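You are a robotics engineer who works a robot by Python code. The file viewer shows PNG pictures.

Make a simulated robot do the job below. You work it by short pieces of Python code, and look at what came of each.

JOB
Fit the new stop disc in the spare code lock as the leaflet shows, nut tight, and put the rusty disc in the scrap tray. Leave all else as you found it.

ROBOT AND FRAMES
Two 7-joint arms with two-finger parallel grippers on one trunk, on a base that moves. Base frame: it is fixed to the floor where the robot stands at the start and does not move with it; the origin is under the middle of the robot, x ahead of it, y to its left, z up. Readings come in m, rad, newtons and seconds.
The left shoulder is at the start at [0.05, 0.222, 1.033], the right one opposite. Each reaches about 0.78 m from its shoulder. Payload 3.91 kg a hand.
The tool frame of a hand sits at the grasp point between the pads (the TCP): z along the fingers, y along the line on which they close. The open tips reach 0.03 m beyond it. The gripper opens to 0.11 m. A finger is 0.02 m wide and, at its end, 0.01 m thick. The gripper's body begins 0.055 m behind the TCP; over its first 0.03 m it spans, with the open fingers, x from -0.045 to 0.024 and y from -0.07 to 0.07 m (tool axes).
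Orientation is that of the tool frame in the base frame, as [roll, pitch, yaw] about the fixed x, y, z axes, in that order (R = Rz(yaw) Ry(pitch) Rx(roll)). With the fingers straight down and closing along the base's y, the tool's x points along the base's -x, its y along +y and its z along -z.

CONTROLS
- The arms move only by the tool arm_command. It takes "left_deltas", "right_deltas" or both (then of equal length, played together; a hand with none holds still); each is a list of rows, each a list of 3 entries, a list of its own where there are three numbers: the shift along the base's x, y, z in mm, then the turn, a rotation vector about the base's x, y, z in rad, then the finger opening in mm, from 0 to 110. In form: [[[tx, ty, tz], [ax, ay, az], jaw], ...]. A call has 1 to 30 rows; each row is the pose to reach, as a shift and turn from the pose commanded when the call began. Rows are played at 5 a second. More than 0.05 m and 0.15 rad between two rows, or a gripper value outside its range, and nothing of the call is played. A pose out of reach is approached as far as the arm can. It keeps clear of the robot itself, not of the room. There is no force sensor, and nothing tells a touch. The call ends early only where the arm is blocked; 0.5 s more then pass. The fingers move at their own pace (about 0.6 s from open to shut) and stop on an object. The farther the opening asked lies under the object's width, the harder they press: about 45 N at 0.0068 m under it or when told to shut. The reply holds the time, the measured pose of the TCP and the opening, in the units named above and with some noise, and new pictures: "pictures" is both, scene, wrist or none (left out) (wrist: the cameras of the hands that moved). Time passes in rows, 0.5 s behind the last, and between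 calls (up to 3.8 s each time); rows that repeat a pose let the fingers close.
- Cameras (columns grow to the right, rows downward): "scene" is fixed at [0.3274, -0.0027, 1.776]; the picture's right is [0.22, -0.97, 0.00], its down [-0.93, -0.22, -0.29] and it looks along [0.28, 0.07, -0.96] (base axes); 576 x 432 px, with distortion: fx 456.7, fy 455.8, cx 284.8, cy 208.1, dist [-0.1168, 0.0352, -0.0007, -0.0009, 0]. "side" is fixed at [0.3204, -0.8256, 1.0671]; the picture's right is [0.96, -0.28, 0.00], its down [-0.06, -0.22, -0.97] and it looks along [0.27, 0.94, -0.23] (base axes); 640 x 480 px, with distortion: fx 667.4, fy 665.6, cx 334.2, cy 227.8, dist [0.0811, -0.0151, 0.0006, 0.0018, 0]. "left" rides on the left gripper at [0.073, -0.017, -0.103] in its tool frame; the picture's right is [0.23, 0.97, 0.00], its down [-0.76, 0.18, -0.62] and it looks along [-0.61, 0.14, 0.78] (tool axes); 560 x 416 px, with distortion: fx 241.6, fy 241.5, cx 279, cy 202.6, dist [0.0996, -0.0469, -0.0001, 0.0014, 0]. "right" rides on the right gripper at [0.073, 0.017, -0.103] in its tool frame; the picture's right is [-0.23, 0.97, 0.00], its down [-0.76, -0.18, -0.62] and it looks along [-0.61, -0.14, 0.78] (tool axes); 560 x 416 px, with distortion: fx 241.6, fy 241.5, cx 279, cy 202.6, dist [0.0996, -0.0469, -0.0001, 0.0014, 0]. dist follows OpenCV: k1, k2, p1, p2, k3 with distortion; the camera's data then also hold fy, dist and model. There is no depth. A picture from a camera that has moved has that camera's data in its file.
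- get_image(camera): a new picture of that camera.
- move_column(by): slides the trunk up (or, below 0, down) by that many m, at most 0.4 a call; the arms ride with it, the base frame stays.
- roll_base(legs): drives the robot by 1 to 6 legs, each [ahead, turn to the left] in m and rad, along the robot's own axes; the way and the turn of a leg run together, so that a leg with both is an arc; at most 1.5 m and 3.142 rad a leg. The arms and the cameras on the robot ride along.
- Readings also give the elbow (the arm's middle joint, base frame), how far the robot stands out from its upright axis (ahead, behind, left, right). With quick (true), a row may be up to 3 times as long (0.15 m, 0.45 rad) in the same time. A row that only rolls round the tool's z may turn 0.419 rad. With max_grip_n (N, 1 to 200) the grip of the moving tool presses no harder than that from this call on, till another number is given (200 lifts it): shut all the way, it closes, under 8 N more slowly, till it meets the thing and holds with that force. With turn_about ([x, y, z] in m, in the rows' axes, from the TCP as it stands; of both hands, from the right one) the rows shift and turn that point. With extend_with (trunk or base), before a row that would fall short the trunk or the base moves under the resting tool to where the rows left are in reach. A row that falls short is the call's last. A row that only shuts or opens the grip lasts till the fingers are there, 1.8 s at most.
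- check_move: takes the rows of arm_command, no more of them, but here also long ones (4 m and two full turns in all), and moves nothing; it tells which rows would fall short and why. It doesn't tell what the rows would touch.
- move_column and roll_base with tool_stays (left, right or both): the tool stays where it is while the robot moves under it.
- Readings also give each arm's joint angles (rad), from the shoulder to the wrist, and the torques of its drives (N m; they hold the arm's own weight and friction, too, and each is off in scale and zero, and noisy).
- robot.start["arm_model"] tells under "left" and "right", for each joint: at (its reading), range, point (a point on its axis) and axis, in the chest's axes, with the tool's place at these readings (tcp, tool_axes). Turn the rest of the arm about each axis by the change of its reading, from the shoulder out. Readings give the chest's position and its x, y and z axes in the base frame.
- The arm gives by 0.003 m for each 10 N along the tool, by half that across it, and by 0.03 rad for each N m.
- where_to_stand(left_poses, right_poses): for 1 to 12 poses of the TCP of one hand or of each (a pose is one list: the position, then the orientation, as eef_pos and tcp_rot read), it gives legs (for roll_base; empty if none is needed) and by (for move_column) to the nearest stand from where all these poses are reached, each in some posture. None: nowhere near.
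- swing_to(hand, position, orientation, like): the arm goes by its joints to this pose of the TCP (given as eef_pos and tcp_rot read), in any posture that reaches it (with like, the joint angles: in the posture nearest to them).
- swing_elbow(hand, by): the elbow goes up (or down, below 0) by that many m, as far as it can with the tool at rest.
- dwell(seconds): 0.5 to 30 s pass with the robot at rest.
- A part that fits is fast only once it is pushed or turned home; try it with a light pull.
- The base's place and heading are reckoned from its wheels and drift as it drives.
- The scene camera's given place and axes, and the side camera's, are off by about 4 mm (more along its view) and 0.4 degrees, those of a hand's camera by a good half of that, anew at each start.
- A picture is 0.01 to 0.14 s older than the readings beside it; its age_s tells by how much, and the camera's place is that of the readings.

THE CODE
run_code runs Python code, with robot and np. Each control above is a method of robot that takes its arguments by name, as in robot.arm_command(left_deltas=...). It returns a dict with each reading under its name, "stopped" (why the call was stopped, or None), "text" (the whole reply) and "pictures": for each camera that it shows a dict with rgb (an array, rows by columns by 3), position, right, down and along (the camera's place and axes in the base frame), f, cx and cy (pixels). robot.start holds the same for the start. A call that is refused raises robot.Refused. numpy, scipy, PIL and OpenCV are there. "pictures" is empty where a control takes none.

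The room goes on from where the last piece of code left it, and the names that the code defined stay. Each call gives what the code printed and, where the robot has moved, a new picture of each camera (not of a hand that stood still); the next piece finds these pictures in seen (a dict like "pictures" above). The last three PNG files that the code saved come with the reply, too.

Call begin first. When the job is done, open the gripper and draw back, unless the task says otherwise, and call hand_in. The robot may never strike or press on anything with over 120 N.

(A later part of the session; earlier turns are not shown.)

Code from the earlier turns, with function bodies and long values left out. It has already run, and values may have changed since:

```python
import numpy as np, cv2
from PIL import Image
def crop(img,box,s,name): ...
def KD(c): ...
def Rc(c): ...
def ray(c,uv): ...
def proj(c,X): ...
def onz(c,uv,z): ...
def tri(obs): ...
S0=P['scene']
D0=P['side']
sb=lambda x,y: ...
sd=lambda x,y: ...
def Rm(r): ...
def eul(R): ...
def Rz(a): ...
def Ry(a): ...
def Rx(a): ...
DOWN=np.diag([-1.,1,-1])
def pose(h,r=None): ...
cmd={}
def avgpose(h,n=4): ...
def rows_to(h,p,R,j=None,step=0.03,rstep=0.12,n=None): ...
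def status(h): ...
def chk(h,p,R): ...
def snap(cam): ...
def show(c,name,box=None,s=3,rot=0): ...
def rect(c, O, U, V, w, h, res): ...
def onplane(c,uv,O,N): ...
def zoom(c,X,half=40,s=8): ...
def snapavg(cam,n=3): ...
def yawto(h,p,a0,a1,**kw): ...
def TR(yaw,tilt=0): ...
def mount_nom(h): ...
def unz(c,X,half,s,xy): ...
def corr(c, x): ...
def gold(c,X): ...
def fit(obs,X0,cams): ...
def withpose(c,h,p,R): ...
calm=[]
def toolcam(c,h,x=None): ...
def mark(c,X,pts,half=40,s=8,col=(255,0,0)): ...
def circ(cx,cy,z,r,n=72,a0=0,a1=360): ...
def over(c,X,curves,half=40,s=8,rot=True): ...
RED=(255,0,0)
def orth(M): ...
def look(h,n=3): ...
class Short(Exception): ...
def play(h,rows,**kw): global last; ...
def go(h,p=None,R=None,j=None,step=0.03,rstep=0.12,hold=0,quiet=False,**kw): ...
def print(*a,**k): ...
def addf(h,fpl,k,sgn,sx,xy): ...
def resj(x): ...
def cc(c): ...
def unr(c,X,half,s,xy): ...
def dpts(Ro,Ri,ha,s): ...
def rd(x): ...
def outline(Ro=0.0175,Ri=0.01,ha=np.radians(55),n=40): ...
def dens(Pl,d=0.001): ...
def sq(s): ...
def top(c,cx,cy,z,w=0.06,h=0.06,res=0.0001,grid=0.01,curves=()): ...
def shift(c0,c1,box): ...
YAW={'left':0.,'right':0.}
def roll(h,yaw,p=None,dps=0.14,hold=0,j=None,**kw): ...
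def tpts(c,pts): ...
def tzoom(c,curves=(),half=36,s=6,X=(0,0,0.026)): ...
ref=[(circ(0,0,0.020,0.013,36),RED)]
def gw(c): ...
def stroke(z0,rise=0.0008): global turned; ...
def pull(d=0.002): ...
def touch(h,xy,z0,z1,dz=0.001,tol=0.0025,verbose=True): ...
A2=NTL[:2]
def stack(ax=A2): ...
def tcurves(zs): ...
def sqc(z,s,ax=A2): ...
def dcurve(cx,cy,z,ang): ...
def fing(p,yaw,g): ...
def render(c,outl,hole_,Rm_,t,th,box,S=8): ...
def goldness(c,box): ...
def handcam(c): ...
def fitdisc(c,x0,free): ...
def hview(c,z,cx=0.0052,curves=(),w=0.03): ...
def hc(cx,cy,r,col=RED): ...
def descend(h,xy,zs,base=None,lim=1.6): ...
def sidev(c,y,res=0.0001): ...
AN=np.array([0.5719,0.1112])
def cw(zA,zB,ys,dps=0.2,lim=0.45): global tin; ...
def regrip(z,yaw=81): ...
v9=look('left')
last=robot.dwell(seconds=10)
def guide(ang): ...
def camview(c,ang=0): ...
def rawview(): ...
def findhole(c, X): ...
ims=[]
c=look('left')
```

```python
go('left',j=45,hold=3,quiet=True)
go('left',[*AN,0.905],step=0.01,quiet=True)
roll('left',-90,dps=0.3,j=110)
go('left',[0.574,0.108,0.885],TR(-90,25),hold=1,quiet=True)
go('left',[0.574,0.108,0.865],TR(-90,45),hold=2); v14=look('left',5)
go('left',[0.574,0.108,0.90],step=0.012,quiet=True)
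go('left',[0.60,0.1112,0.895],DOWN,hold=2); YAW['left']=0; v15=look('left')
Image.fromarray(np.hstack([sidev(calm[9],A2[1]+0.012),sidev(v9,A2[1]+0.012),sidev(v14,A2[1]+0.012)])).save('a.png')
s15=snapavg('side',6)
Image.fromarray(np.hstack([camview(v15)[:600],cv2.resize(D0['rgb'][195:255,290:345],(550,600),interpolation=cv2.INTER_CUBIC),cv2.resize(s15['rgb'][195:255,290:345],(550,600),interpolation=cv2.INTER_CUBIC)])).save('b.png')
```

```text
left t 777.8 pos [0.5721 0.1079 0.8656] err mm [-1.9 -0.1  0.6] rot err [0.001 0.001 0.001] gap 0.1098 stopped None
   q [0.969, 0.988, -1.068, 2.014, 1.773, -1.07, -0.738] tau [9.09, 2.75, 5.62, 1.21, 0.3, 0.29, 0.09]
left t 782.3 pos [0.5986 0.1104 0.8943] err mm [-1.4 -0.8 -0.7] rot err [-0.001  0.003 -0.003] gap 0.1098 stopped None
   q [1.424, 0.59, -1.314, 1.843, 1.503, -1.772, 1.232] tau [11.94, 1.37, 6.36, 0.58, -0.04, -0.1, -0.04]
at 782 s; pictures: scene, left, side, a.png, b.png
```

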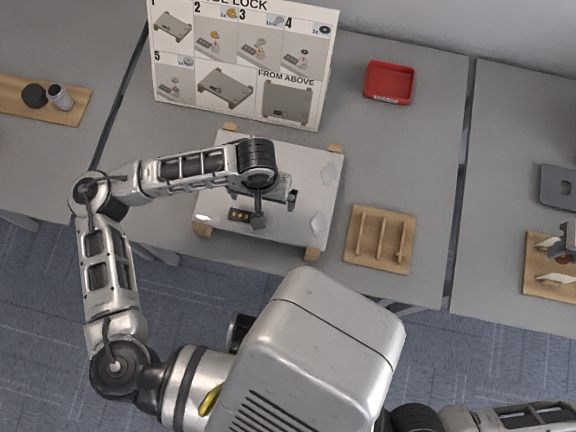

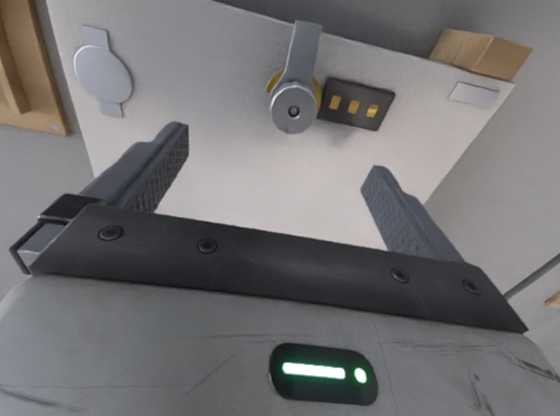

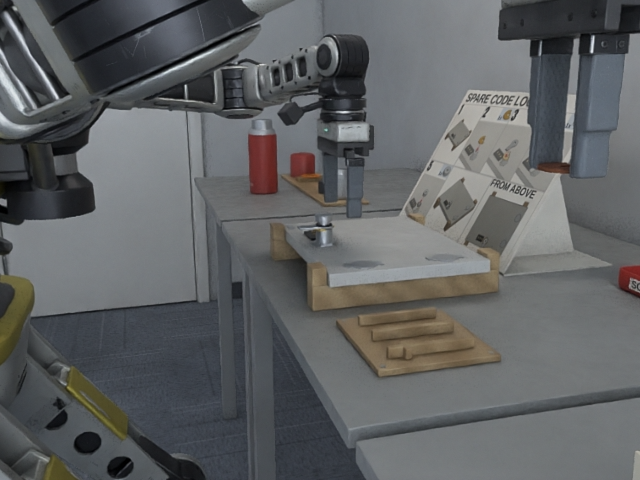

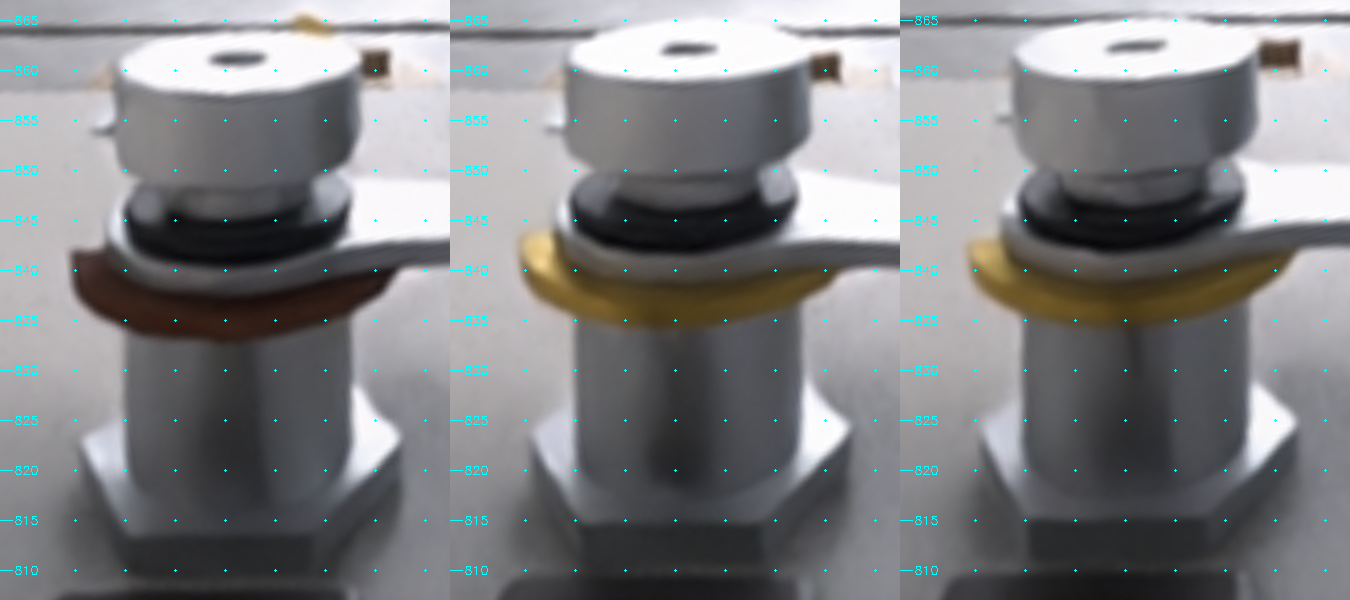

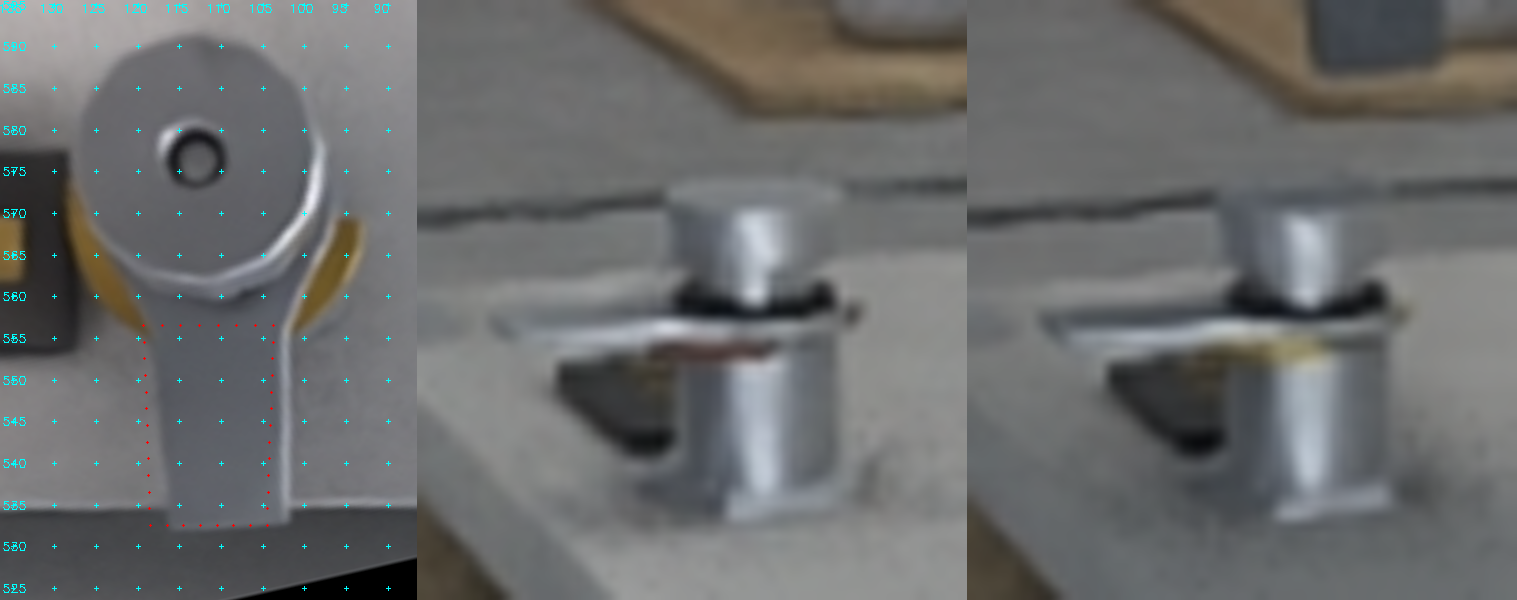

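```python
go('left',[0.58,0.15,0.97],quiet=True)
go('left',[0.52,0.30,1.0])
go('right',[0.56,-0.25,1.0])
last=robot.roll_base(legs=[[0.135,0.0]]); print(last['text'])
for h in ('left','right'): cmd[h]=pose(h)
```

```text
left t 785.0 pos [0.518  0.3006 0.9996] err mm [-2.   0.6 -0.4] rot err [-0.003  0.    -0.001] gap 0.1098 stopped None
   q [1.698, 1.26, -1.234, 2.108, 1.855, -1.936, 0.915] tau [7.82, -0.54, 4.97, -1.99, -0.06, -0.28, 0.09]
right t 787.5 pos [ 0.56   -0.2506  0.9996] err mm [ 0.  -0.6 -0.4] rot err [0.001 0.    0.001] gap 0.0345 stopped None
   q [1.899, 1.042, -1.517, 1.974, 1.862, -1.812, 0.965] tau [8.09, -1.63, 5.71, -2.24, -0.03, 0.11, -0.02]
time_s: 789.1
left_eef_pos: [0.6523, 0.3005, 0.9992]
left_tcp_rot: [-3.141, -0.002, -3.138]
left_finger_gap: 0.1098
left_joint angles: [1.698, 1.258, -1.236, 2.107, 1.854, -1.937, 0.915]
left_joint torques: [7.05, -0.03, 4.96, -1.53, 0.02, -0.13, 0.06]
left_elbow: [0.4738, 0.5033, 1.0801]
right_eef_pos: [0.6956, -0.2516, 0.9996]
right_tcp_rot: [3.141, 0.0, -3.139]
right_finger_gap: 0.0345
right_joint angles: [1.899, 1.044, -1.517, 1.974, 1.861, -1.812, 0.965]
right_joint torques: [8.24, -2.07, 5.81, -2.34, 0.01, 0.12, -0.01]
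right_elbow: [0.5223, -0.4688, 1.1134]
trunk travel left (down, up): [-0.302, 0.18]
robot x, y, heading: [0.3169, 0.0013, -0.006]
stands out: [0.428, 0.293, 0.566, 0.532]
chest position: [0.3146, 0.0007, 1.0615]
chest axes: [[1.0, -0.0029, -0.0003], [0.0029, 1.0, 0.0], [0.0003, 0.0, 1.0]]
at 789 s; pictures: scene, right, left, side
```

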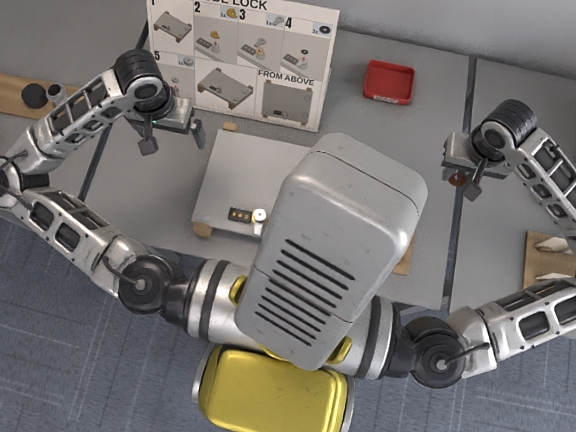

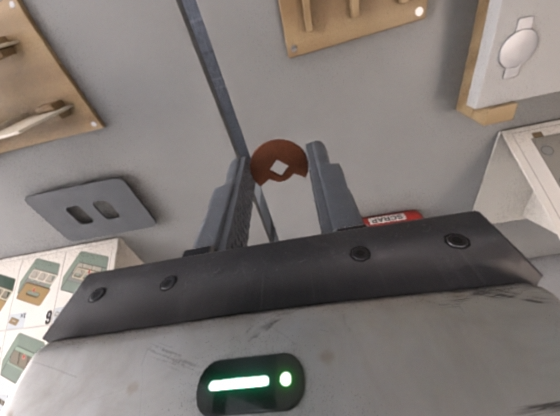

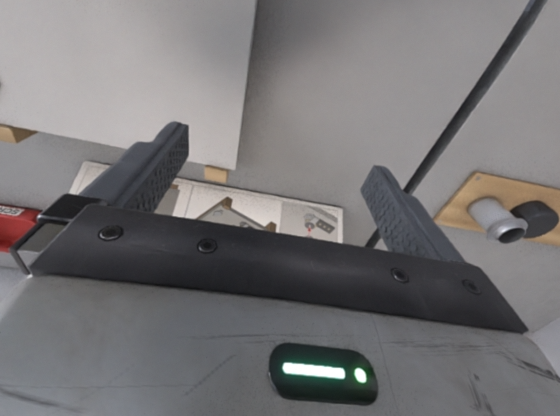

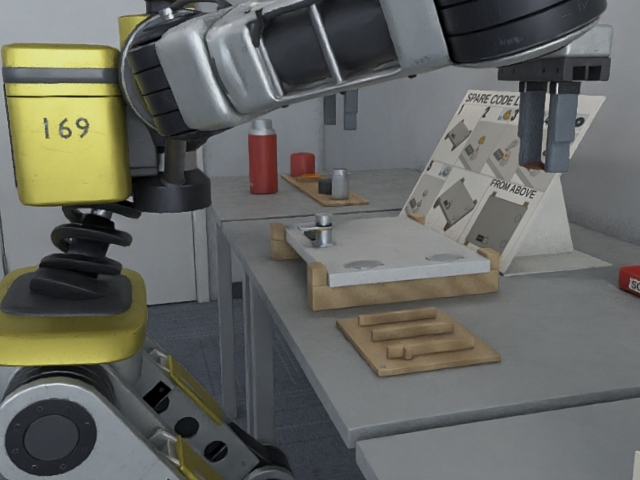

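```python
RT=TR(0,28)
go('right',[0.85,-0.15,0.93],RT,step=0.02,rstep=0.08)
chk('right',[0.985,-0.118,0.86],RT)
go('right',[0.975,-0.118,0.87],RT,step=0.02,hold=2); t1=look('right')
chk('right',[0.988,-0.118,0.80],RT)
Image.fromarray(np.hstack([top(cc(t1),1.005,-0.115,z,0.16,0.14,0.00025,grid=0.02) for z in (0.79,0.767)])).save('a.png')
```

```text
right t 791.4 pos [ 0.8515 -0.1497  0.9307] err mm [1.5 0.3 0.7] rot err [-0.002 -0.    -0.001] gap 0.0345 stopped None
   q [1.71, 0.672, -1.625, 1.754, 1.246, -1.36, 1.122] tau [10.97, -0.94, 6.95, -1.22, -0.39, 0.45, -0.07]
every row is in reach
right t 793.7 pos [ 0.9757 -0.1166  0.8695] err mm [ 0.7  1.4 -0.5] rot err [-0.002 -0.    -0.001] gap 0.0345 stopped None
   q [1.559, 0.297, -1.628, 1.016, 1.248, -1.155, 0.801] tau [14.08, -0.56, 5.76, -0.79, -0.24, 0.47, 0.02]
every row is in reach
at 794 s; pictures: scene, right, side, a.png
```

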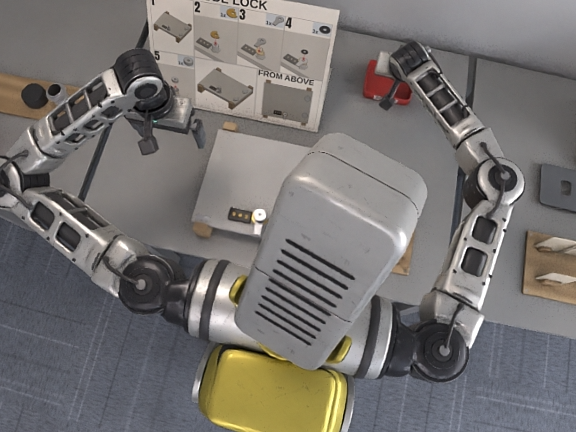

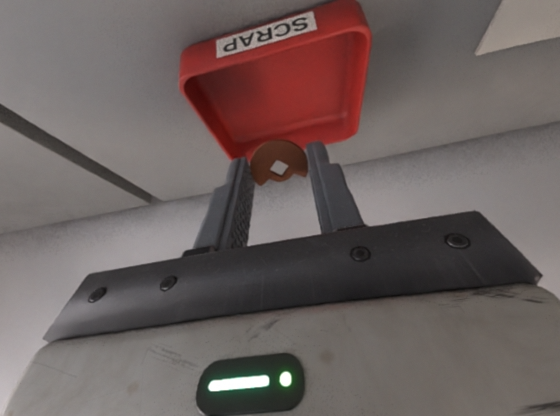

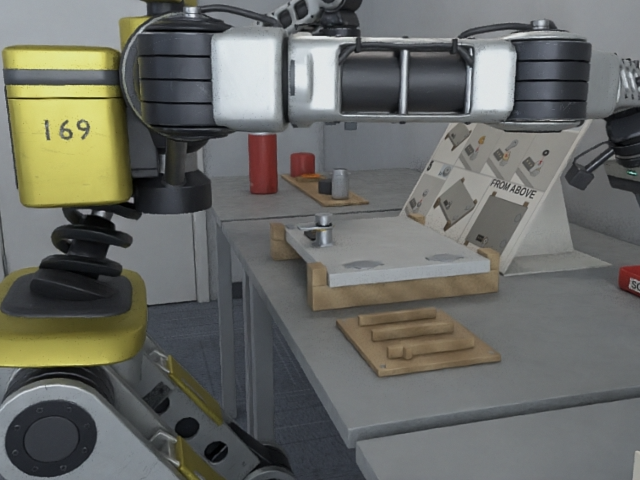

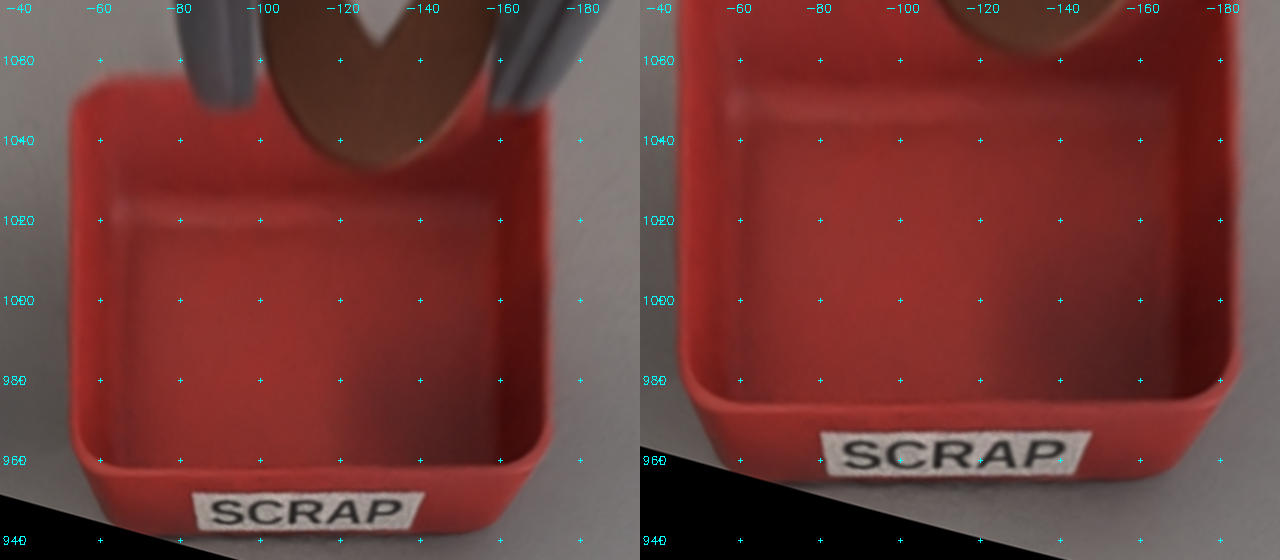

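```python
TP=np.array([0.995,-0.113])
go('right',[*TP,0.86],RT,step=0.015,quiet=True)
go('right',[*TP,0.810],RT,step=0.008,hold=1)
ok=descend('right',TP,np.arange(0.808,0.7965,-0.0012),lim=1.2)
c=look('right'); show(c,'a.png',(130,30,430,260),3,180)
```

```text
right t 796.3 pos [ 0.9942 -0.1126  0.8094] err mm [-0.8  0.4 -0.6] rot err [-0.002 -0.    -0.001] gap 0.0345 stopped None
   q [1.449, 0.173, -1.655, 0.766, 1.246, -1.021, 0.71] tau [14.54, -0.53, 4.63, -0.2, -0.25, 0.57, 0.03]
0.8080 [0.8 1.2 0.4] [14.8, -0.66, 4.46, -0.42, -0.28, 0.61, 0.06]
0.8068 [0.2 1.7 1.5] [14.57, -0.53, 4.68, -0.53, -0.3, 0.63, 0.08]
0.8056 [ 0.2  0.  -1.1] [14.21, -0.81, 4.62, -0.62, -0.27, 0.61, 0.02]
0.8044 [-0.4  1.1  0.4] [14.58, -0.65, 4.47, -0.54, -0.28, 0.6, 0.08]
0.8032 [ 0.   1.1 -0.2] [14.53, -0.57, 4.29, -0.65, -0.24, 0.6, 0.08]
0.8020 [ 0.1  0.9 -0.1] [14.65, -0.63, 4.43, -0.3, -0.29, 0.61, 0.08]
0.8008 [0.2 0.4 1.2] [14.71, -0.81, 4.47, -0.48, -0.3, 0.62, 0.09]
0.7996 [ 0.1 -0.2  0.8] [14.65, 0.27, 4.49, -0.53, -0.25, 0.62, 0.03]
0.7984 [ 0.6  1.7 -0.1] [14.5, -0.71, 4.21, -0.48, -0.27, 0.52, 0.1]
0.7972 [-0.7  0.5  0.2] [14.55, -0.62, 4.4, -0.46, -0.28, 0.6, 0.05]
at 801 s; pictures: scene, right, side, a.png
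```

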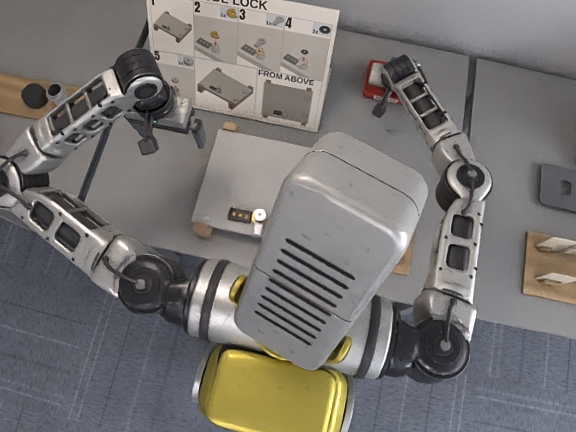

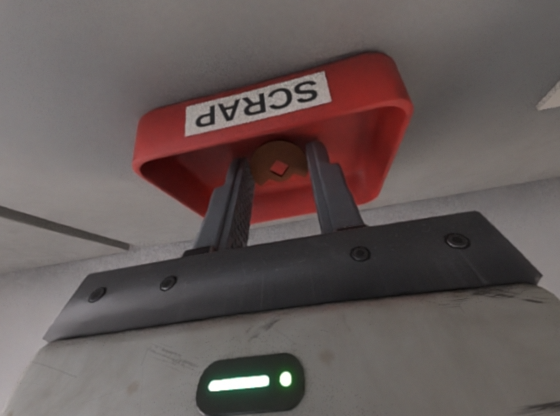

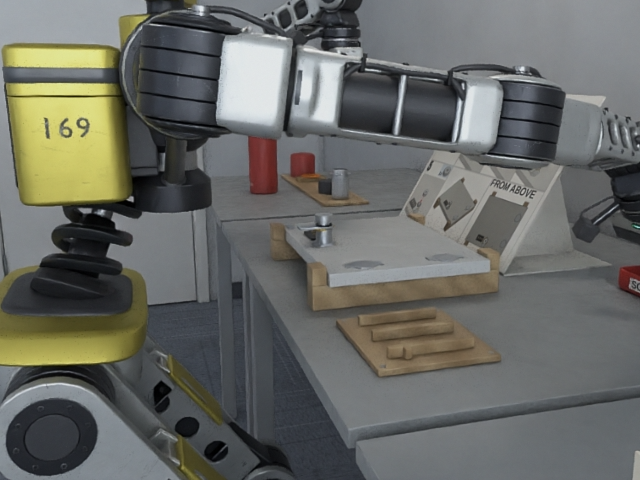

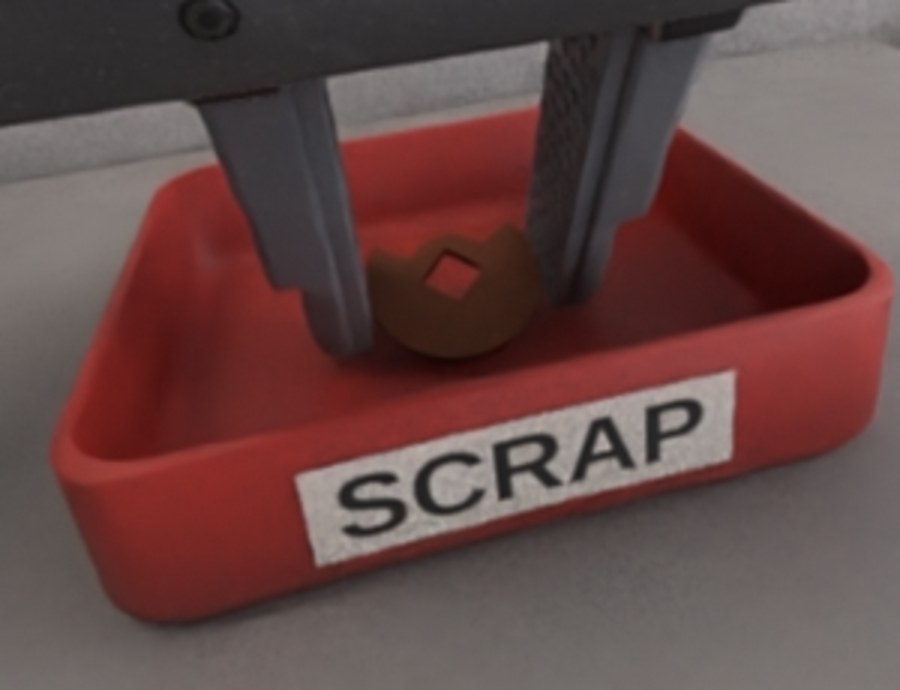

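```python
go('right',[*TP,0.7962],hold=1,quiet=True)
go('right',j=55,hold=5)
go('right',[*TP,0.87],step=0.012,hold=1); c=look('right'); show(c,'a.png',(130,0,430,230),3,180)
go('right',[0.85,-0.18,0.95],step=0.025,quiet=True)
go('right',[0.70,-0.28,1.0],DOWN,j=110)
last=robot.roll_base(legs=[[-0.2,0.0]]); print(last['text'])
for h in ('left','right'): cmd[h]=pose(h)
```

```text
right t 803.5 pos [ 0.9952 -0.1123  0.7973] err mm [0.2 0.7 1.1] rot err [-0.001 -0.002 -0.001] gap 0.0548 stopped None
   q [1.424, 0.162, -1.655, 0.742, 1.234, -0.998, 0.705] tau [14.73, -0.33, 4.5, -0.24, -0.23, 0.5, 0.01]
right t 805.3 pos [ 0.9949 -0.1113  0.8694] err mm [-0.1  1.7 -0.6] rot err [-0.001 -0.002 -0.001] gap 0.0548 stopped None
   q [1.536, 0.204, -1.592, 0.831, 1.255, -1.14, 0.7] tau [15.02, 0.49, 4.99, -0.15, -0.19, 0.44, -0.01]
right t 809.1 pos [ 0.6991 -0.2786  0.999 ] err mm [-0.9  1.4 -1. ] rot err [-0.002  0.002  0.005] gap 0.1098 stopped None
   q [1.892, 1.105, -1.52, 1.948, 1.836, -1.829, 0.874] tau [8.1, -2.59, 5.78, -2.12, 0.02, 0.05, 0.1]
time_s: 810.9
left_eef_pos: [0.4549, 0.2989, 0.9991]
left_tcp_rot: [-3.141, -0.002, -3.14]
left_finger_gap: 0.1098
left_joint angles: [1.696, 1.26, -1.237, 2.108, 1.852, -1.934, 0.915]
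left_joint torques: [6.83, -0.51, 4.85, -1.47, 0.03, -0.18, 0.06]
left_elbow: [0.2781, 0.5006, 1.0802]
right_eef_pos: [0.5002, -0.2787, 0.9979]
right_tcp_rot: [-3.138, 0.0, 3.141]
right_finger_gap: 0.1098
right_joint angles: [1.892, 1.103, -1.52, 1.946, 1.834, -1.829, 0.876]
right_joint torques: [7.96, -2.91, 5.89, -1.71, 0.06, 0.16, 0.01]
right_elbow: [0.3078, -0.4786, 1.1088]
trunk travel left (down, up): [-0.303, 0.179]
robot x, y, heading: [0.1163, -0.0001, -0.006]
stands out: [0.433, 0.293, 0.566, 0.542]
chest position: [0.1165, 0.0005, 1.0621]
chest axes: [[1.0, -0.0049, 0.0002], [0.0049, 1.0, 0.0], [-0.0002, 0.0, 1.0]]
at 811 s; pictures: scene, right, left, side, a.png
```

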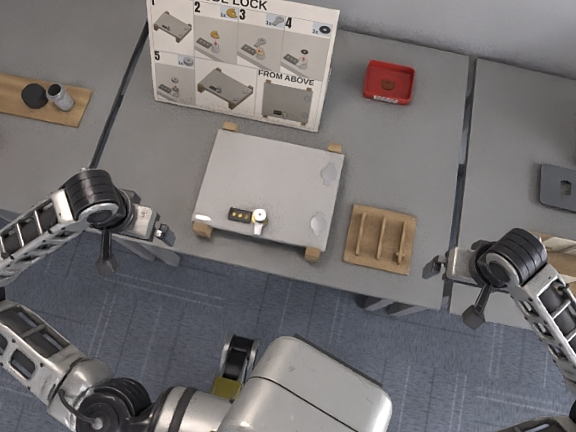

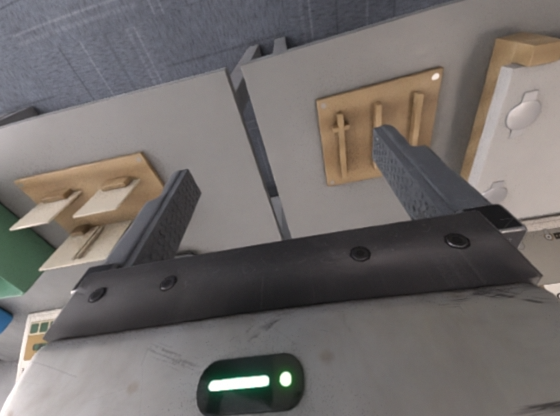

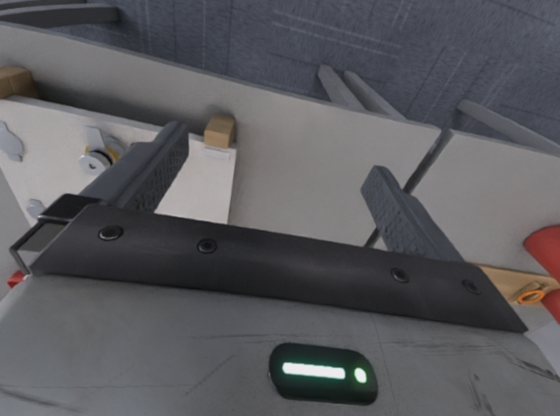

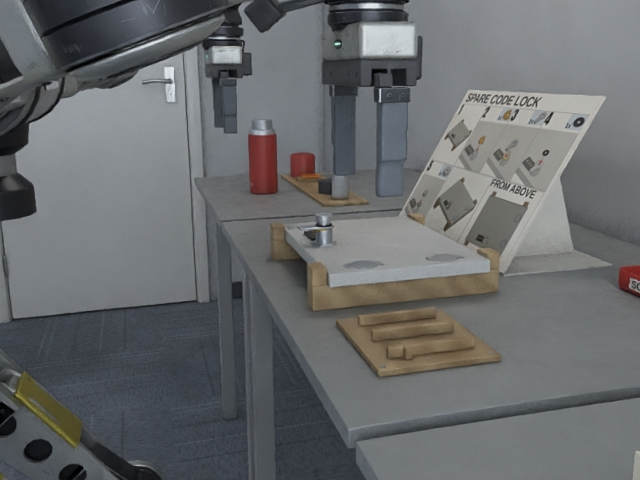

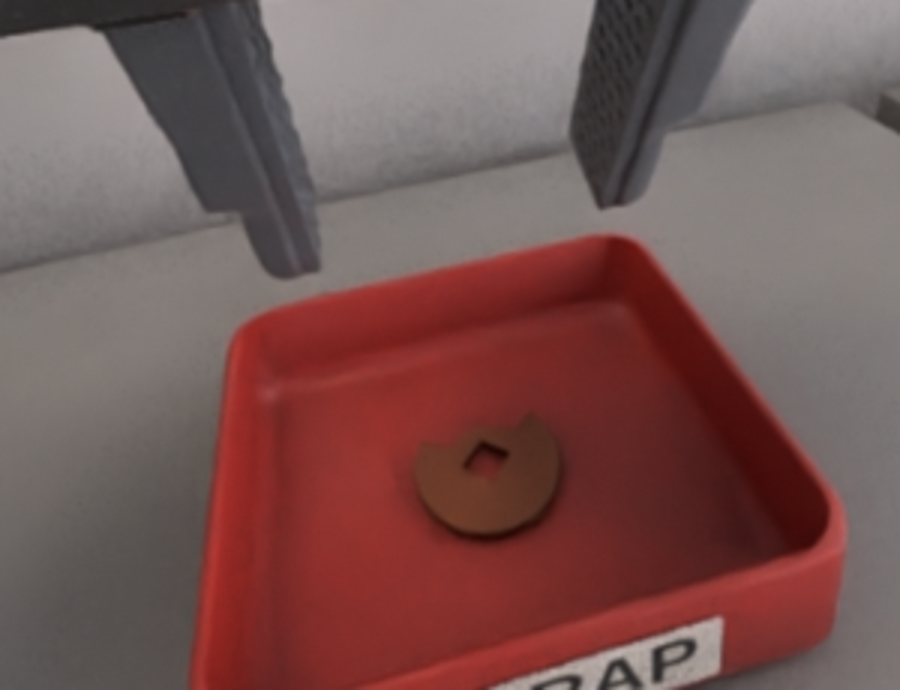

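```python
go('left',[0.56,0.16,0.96],DOWN,quiet=True)
go('left',[0.60,0.1112,0.90],DOWN,hold=2,step=0.02); v16=look('left',4)
go('left',[0.56,0.16,0.97],quiet=True); go('left',[0.44,0.30,1.0])
Image.fromarray(np.hstack([camview(v15),camview(v16)])).save('a.png')
s=snapavg('scene',3)
Image.fromarray(np.vstack([S0['rgb'][:300],s['rgb'][:300]])).resize((1152,1200),Image.BICUBIC).save('b.png')
```

```text
left t 814.7 pos [0.6011 0.1142 0.9005] err mm [1.1 3.  0.5] rot err [-0.001  0.002  0.002] gap 0.1098 stopped None
   q [1.522, 0.504, -1.405, 1.538, 1.525, -1.712, 1.031] tau [12.86, 0.86, 6.08, 0.23, -0.04, -0.07, 0.11]
left t 817.8 pos [0.4403 0.302  1.0011] err mm [0.3 2.  1.1] rot err [-0.003  0.    -0.002] gap 0.1098 stopped None
   q [1.696, 1.299, -1.216, 2.155, 1.878, -1.939, 0.925] tau [6.17, -0.43, 4.68, -1.86, -0.03, -0.24, 0.1]
at 818 s; pictures: scene, left, side, a.png, b.png
```

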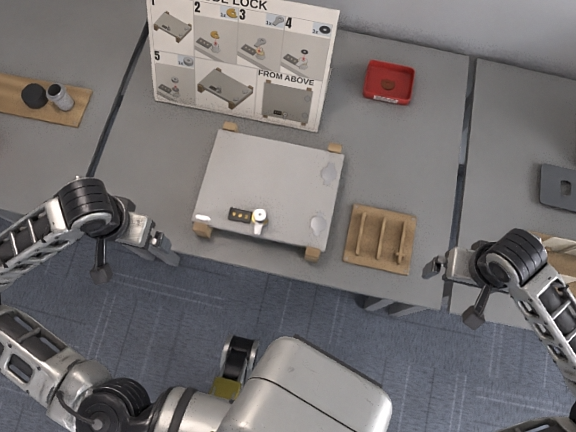

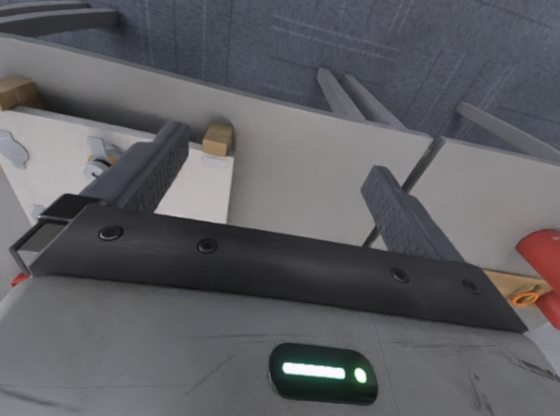

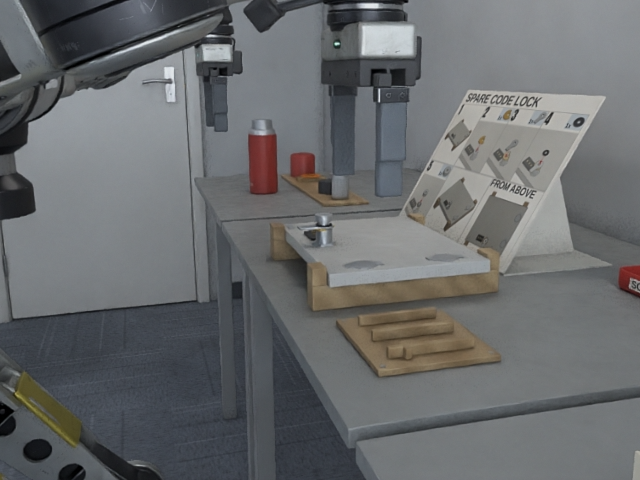

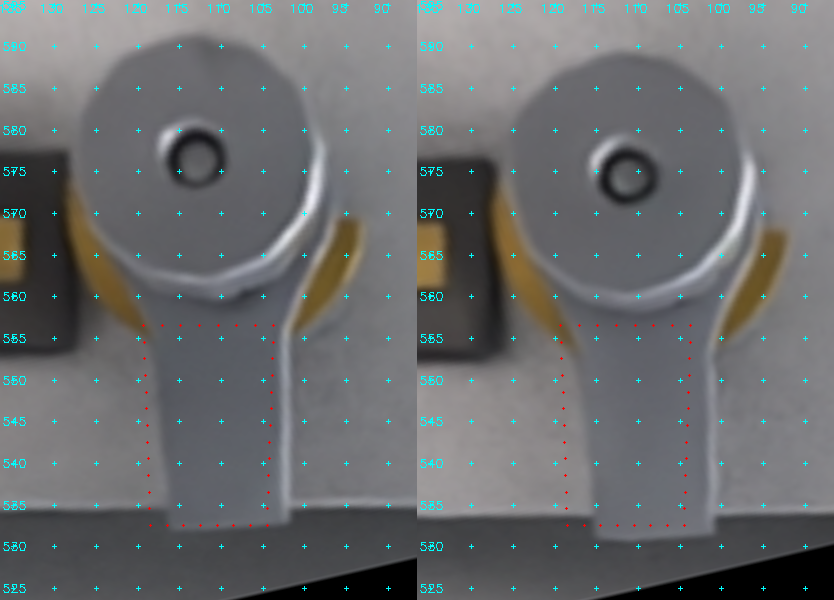

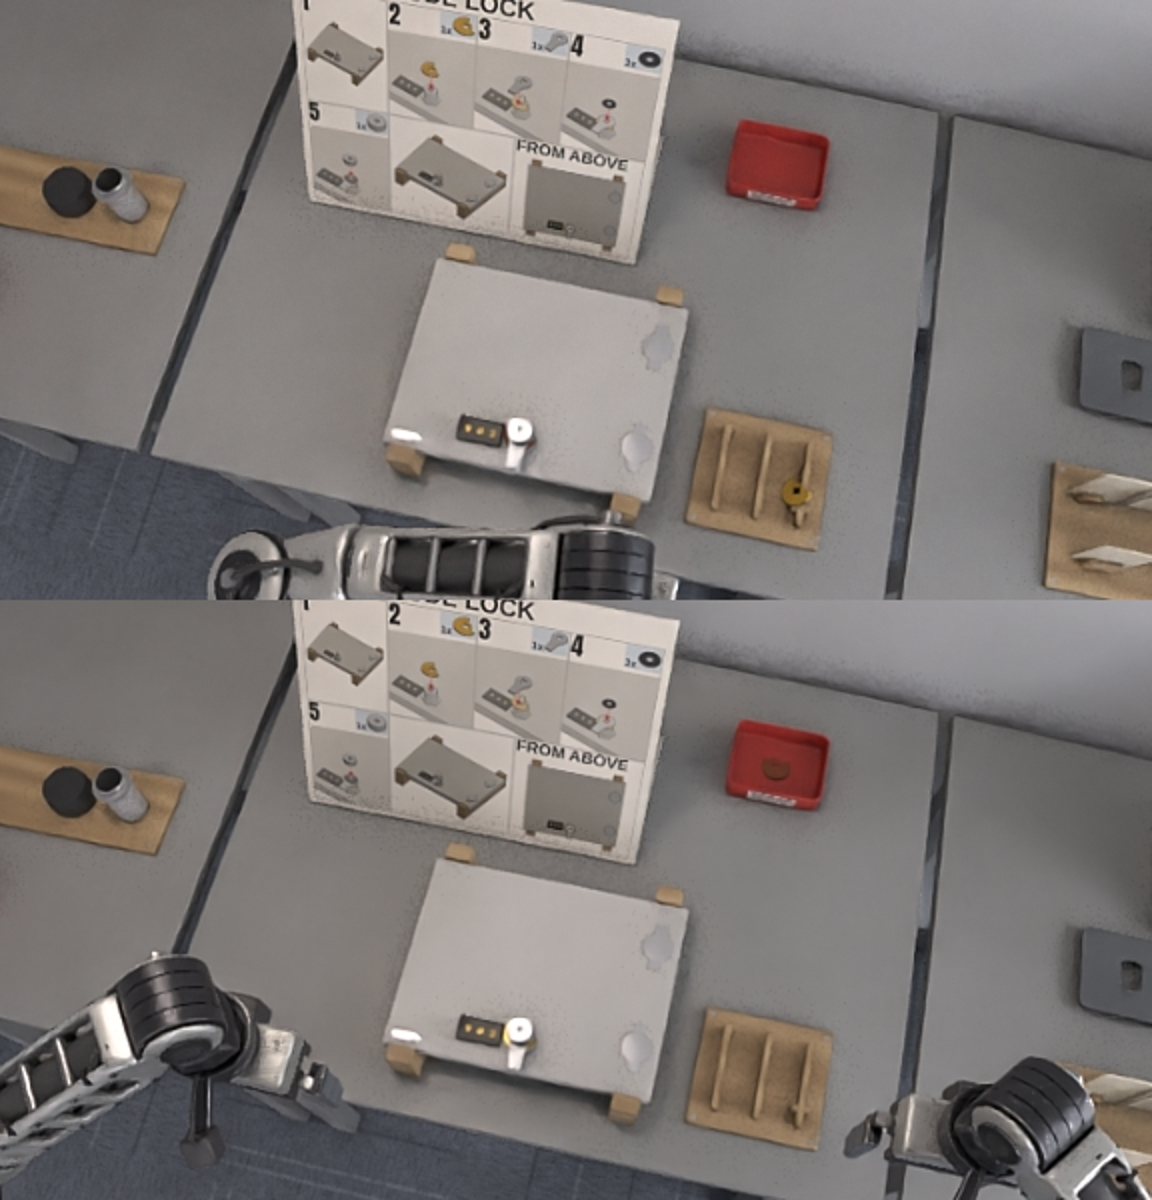

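Request:
hand_in()

```text
Handed in.
```

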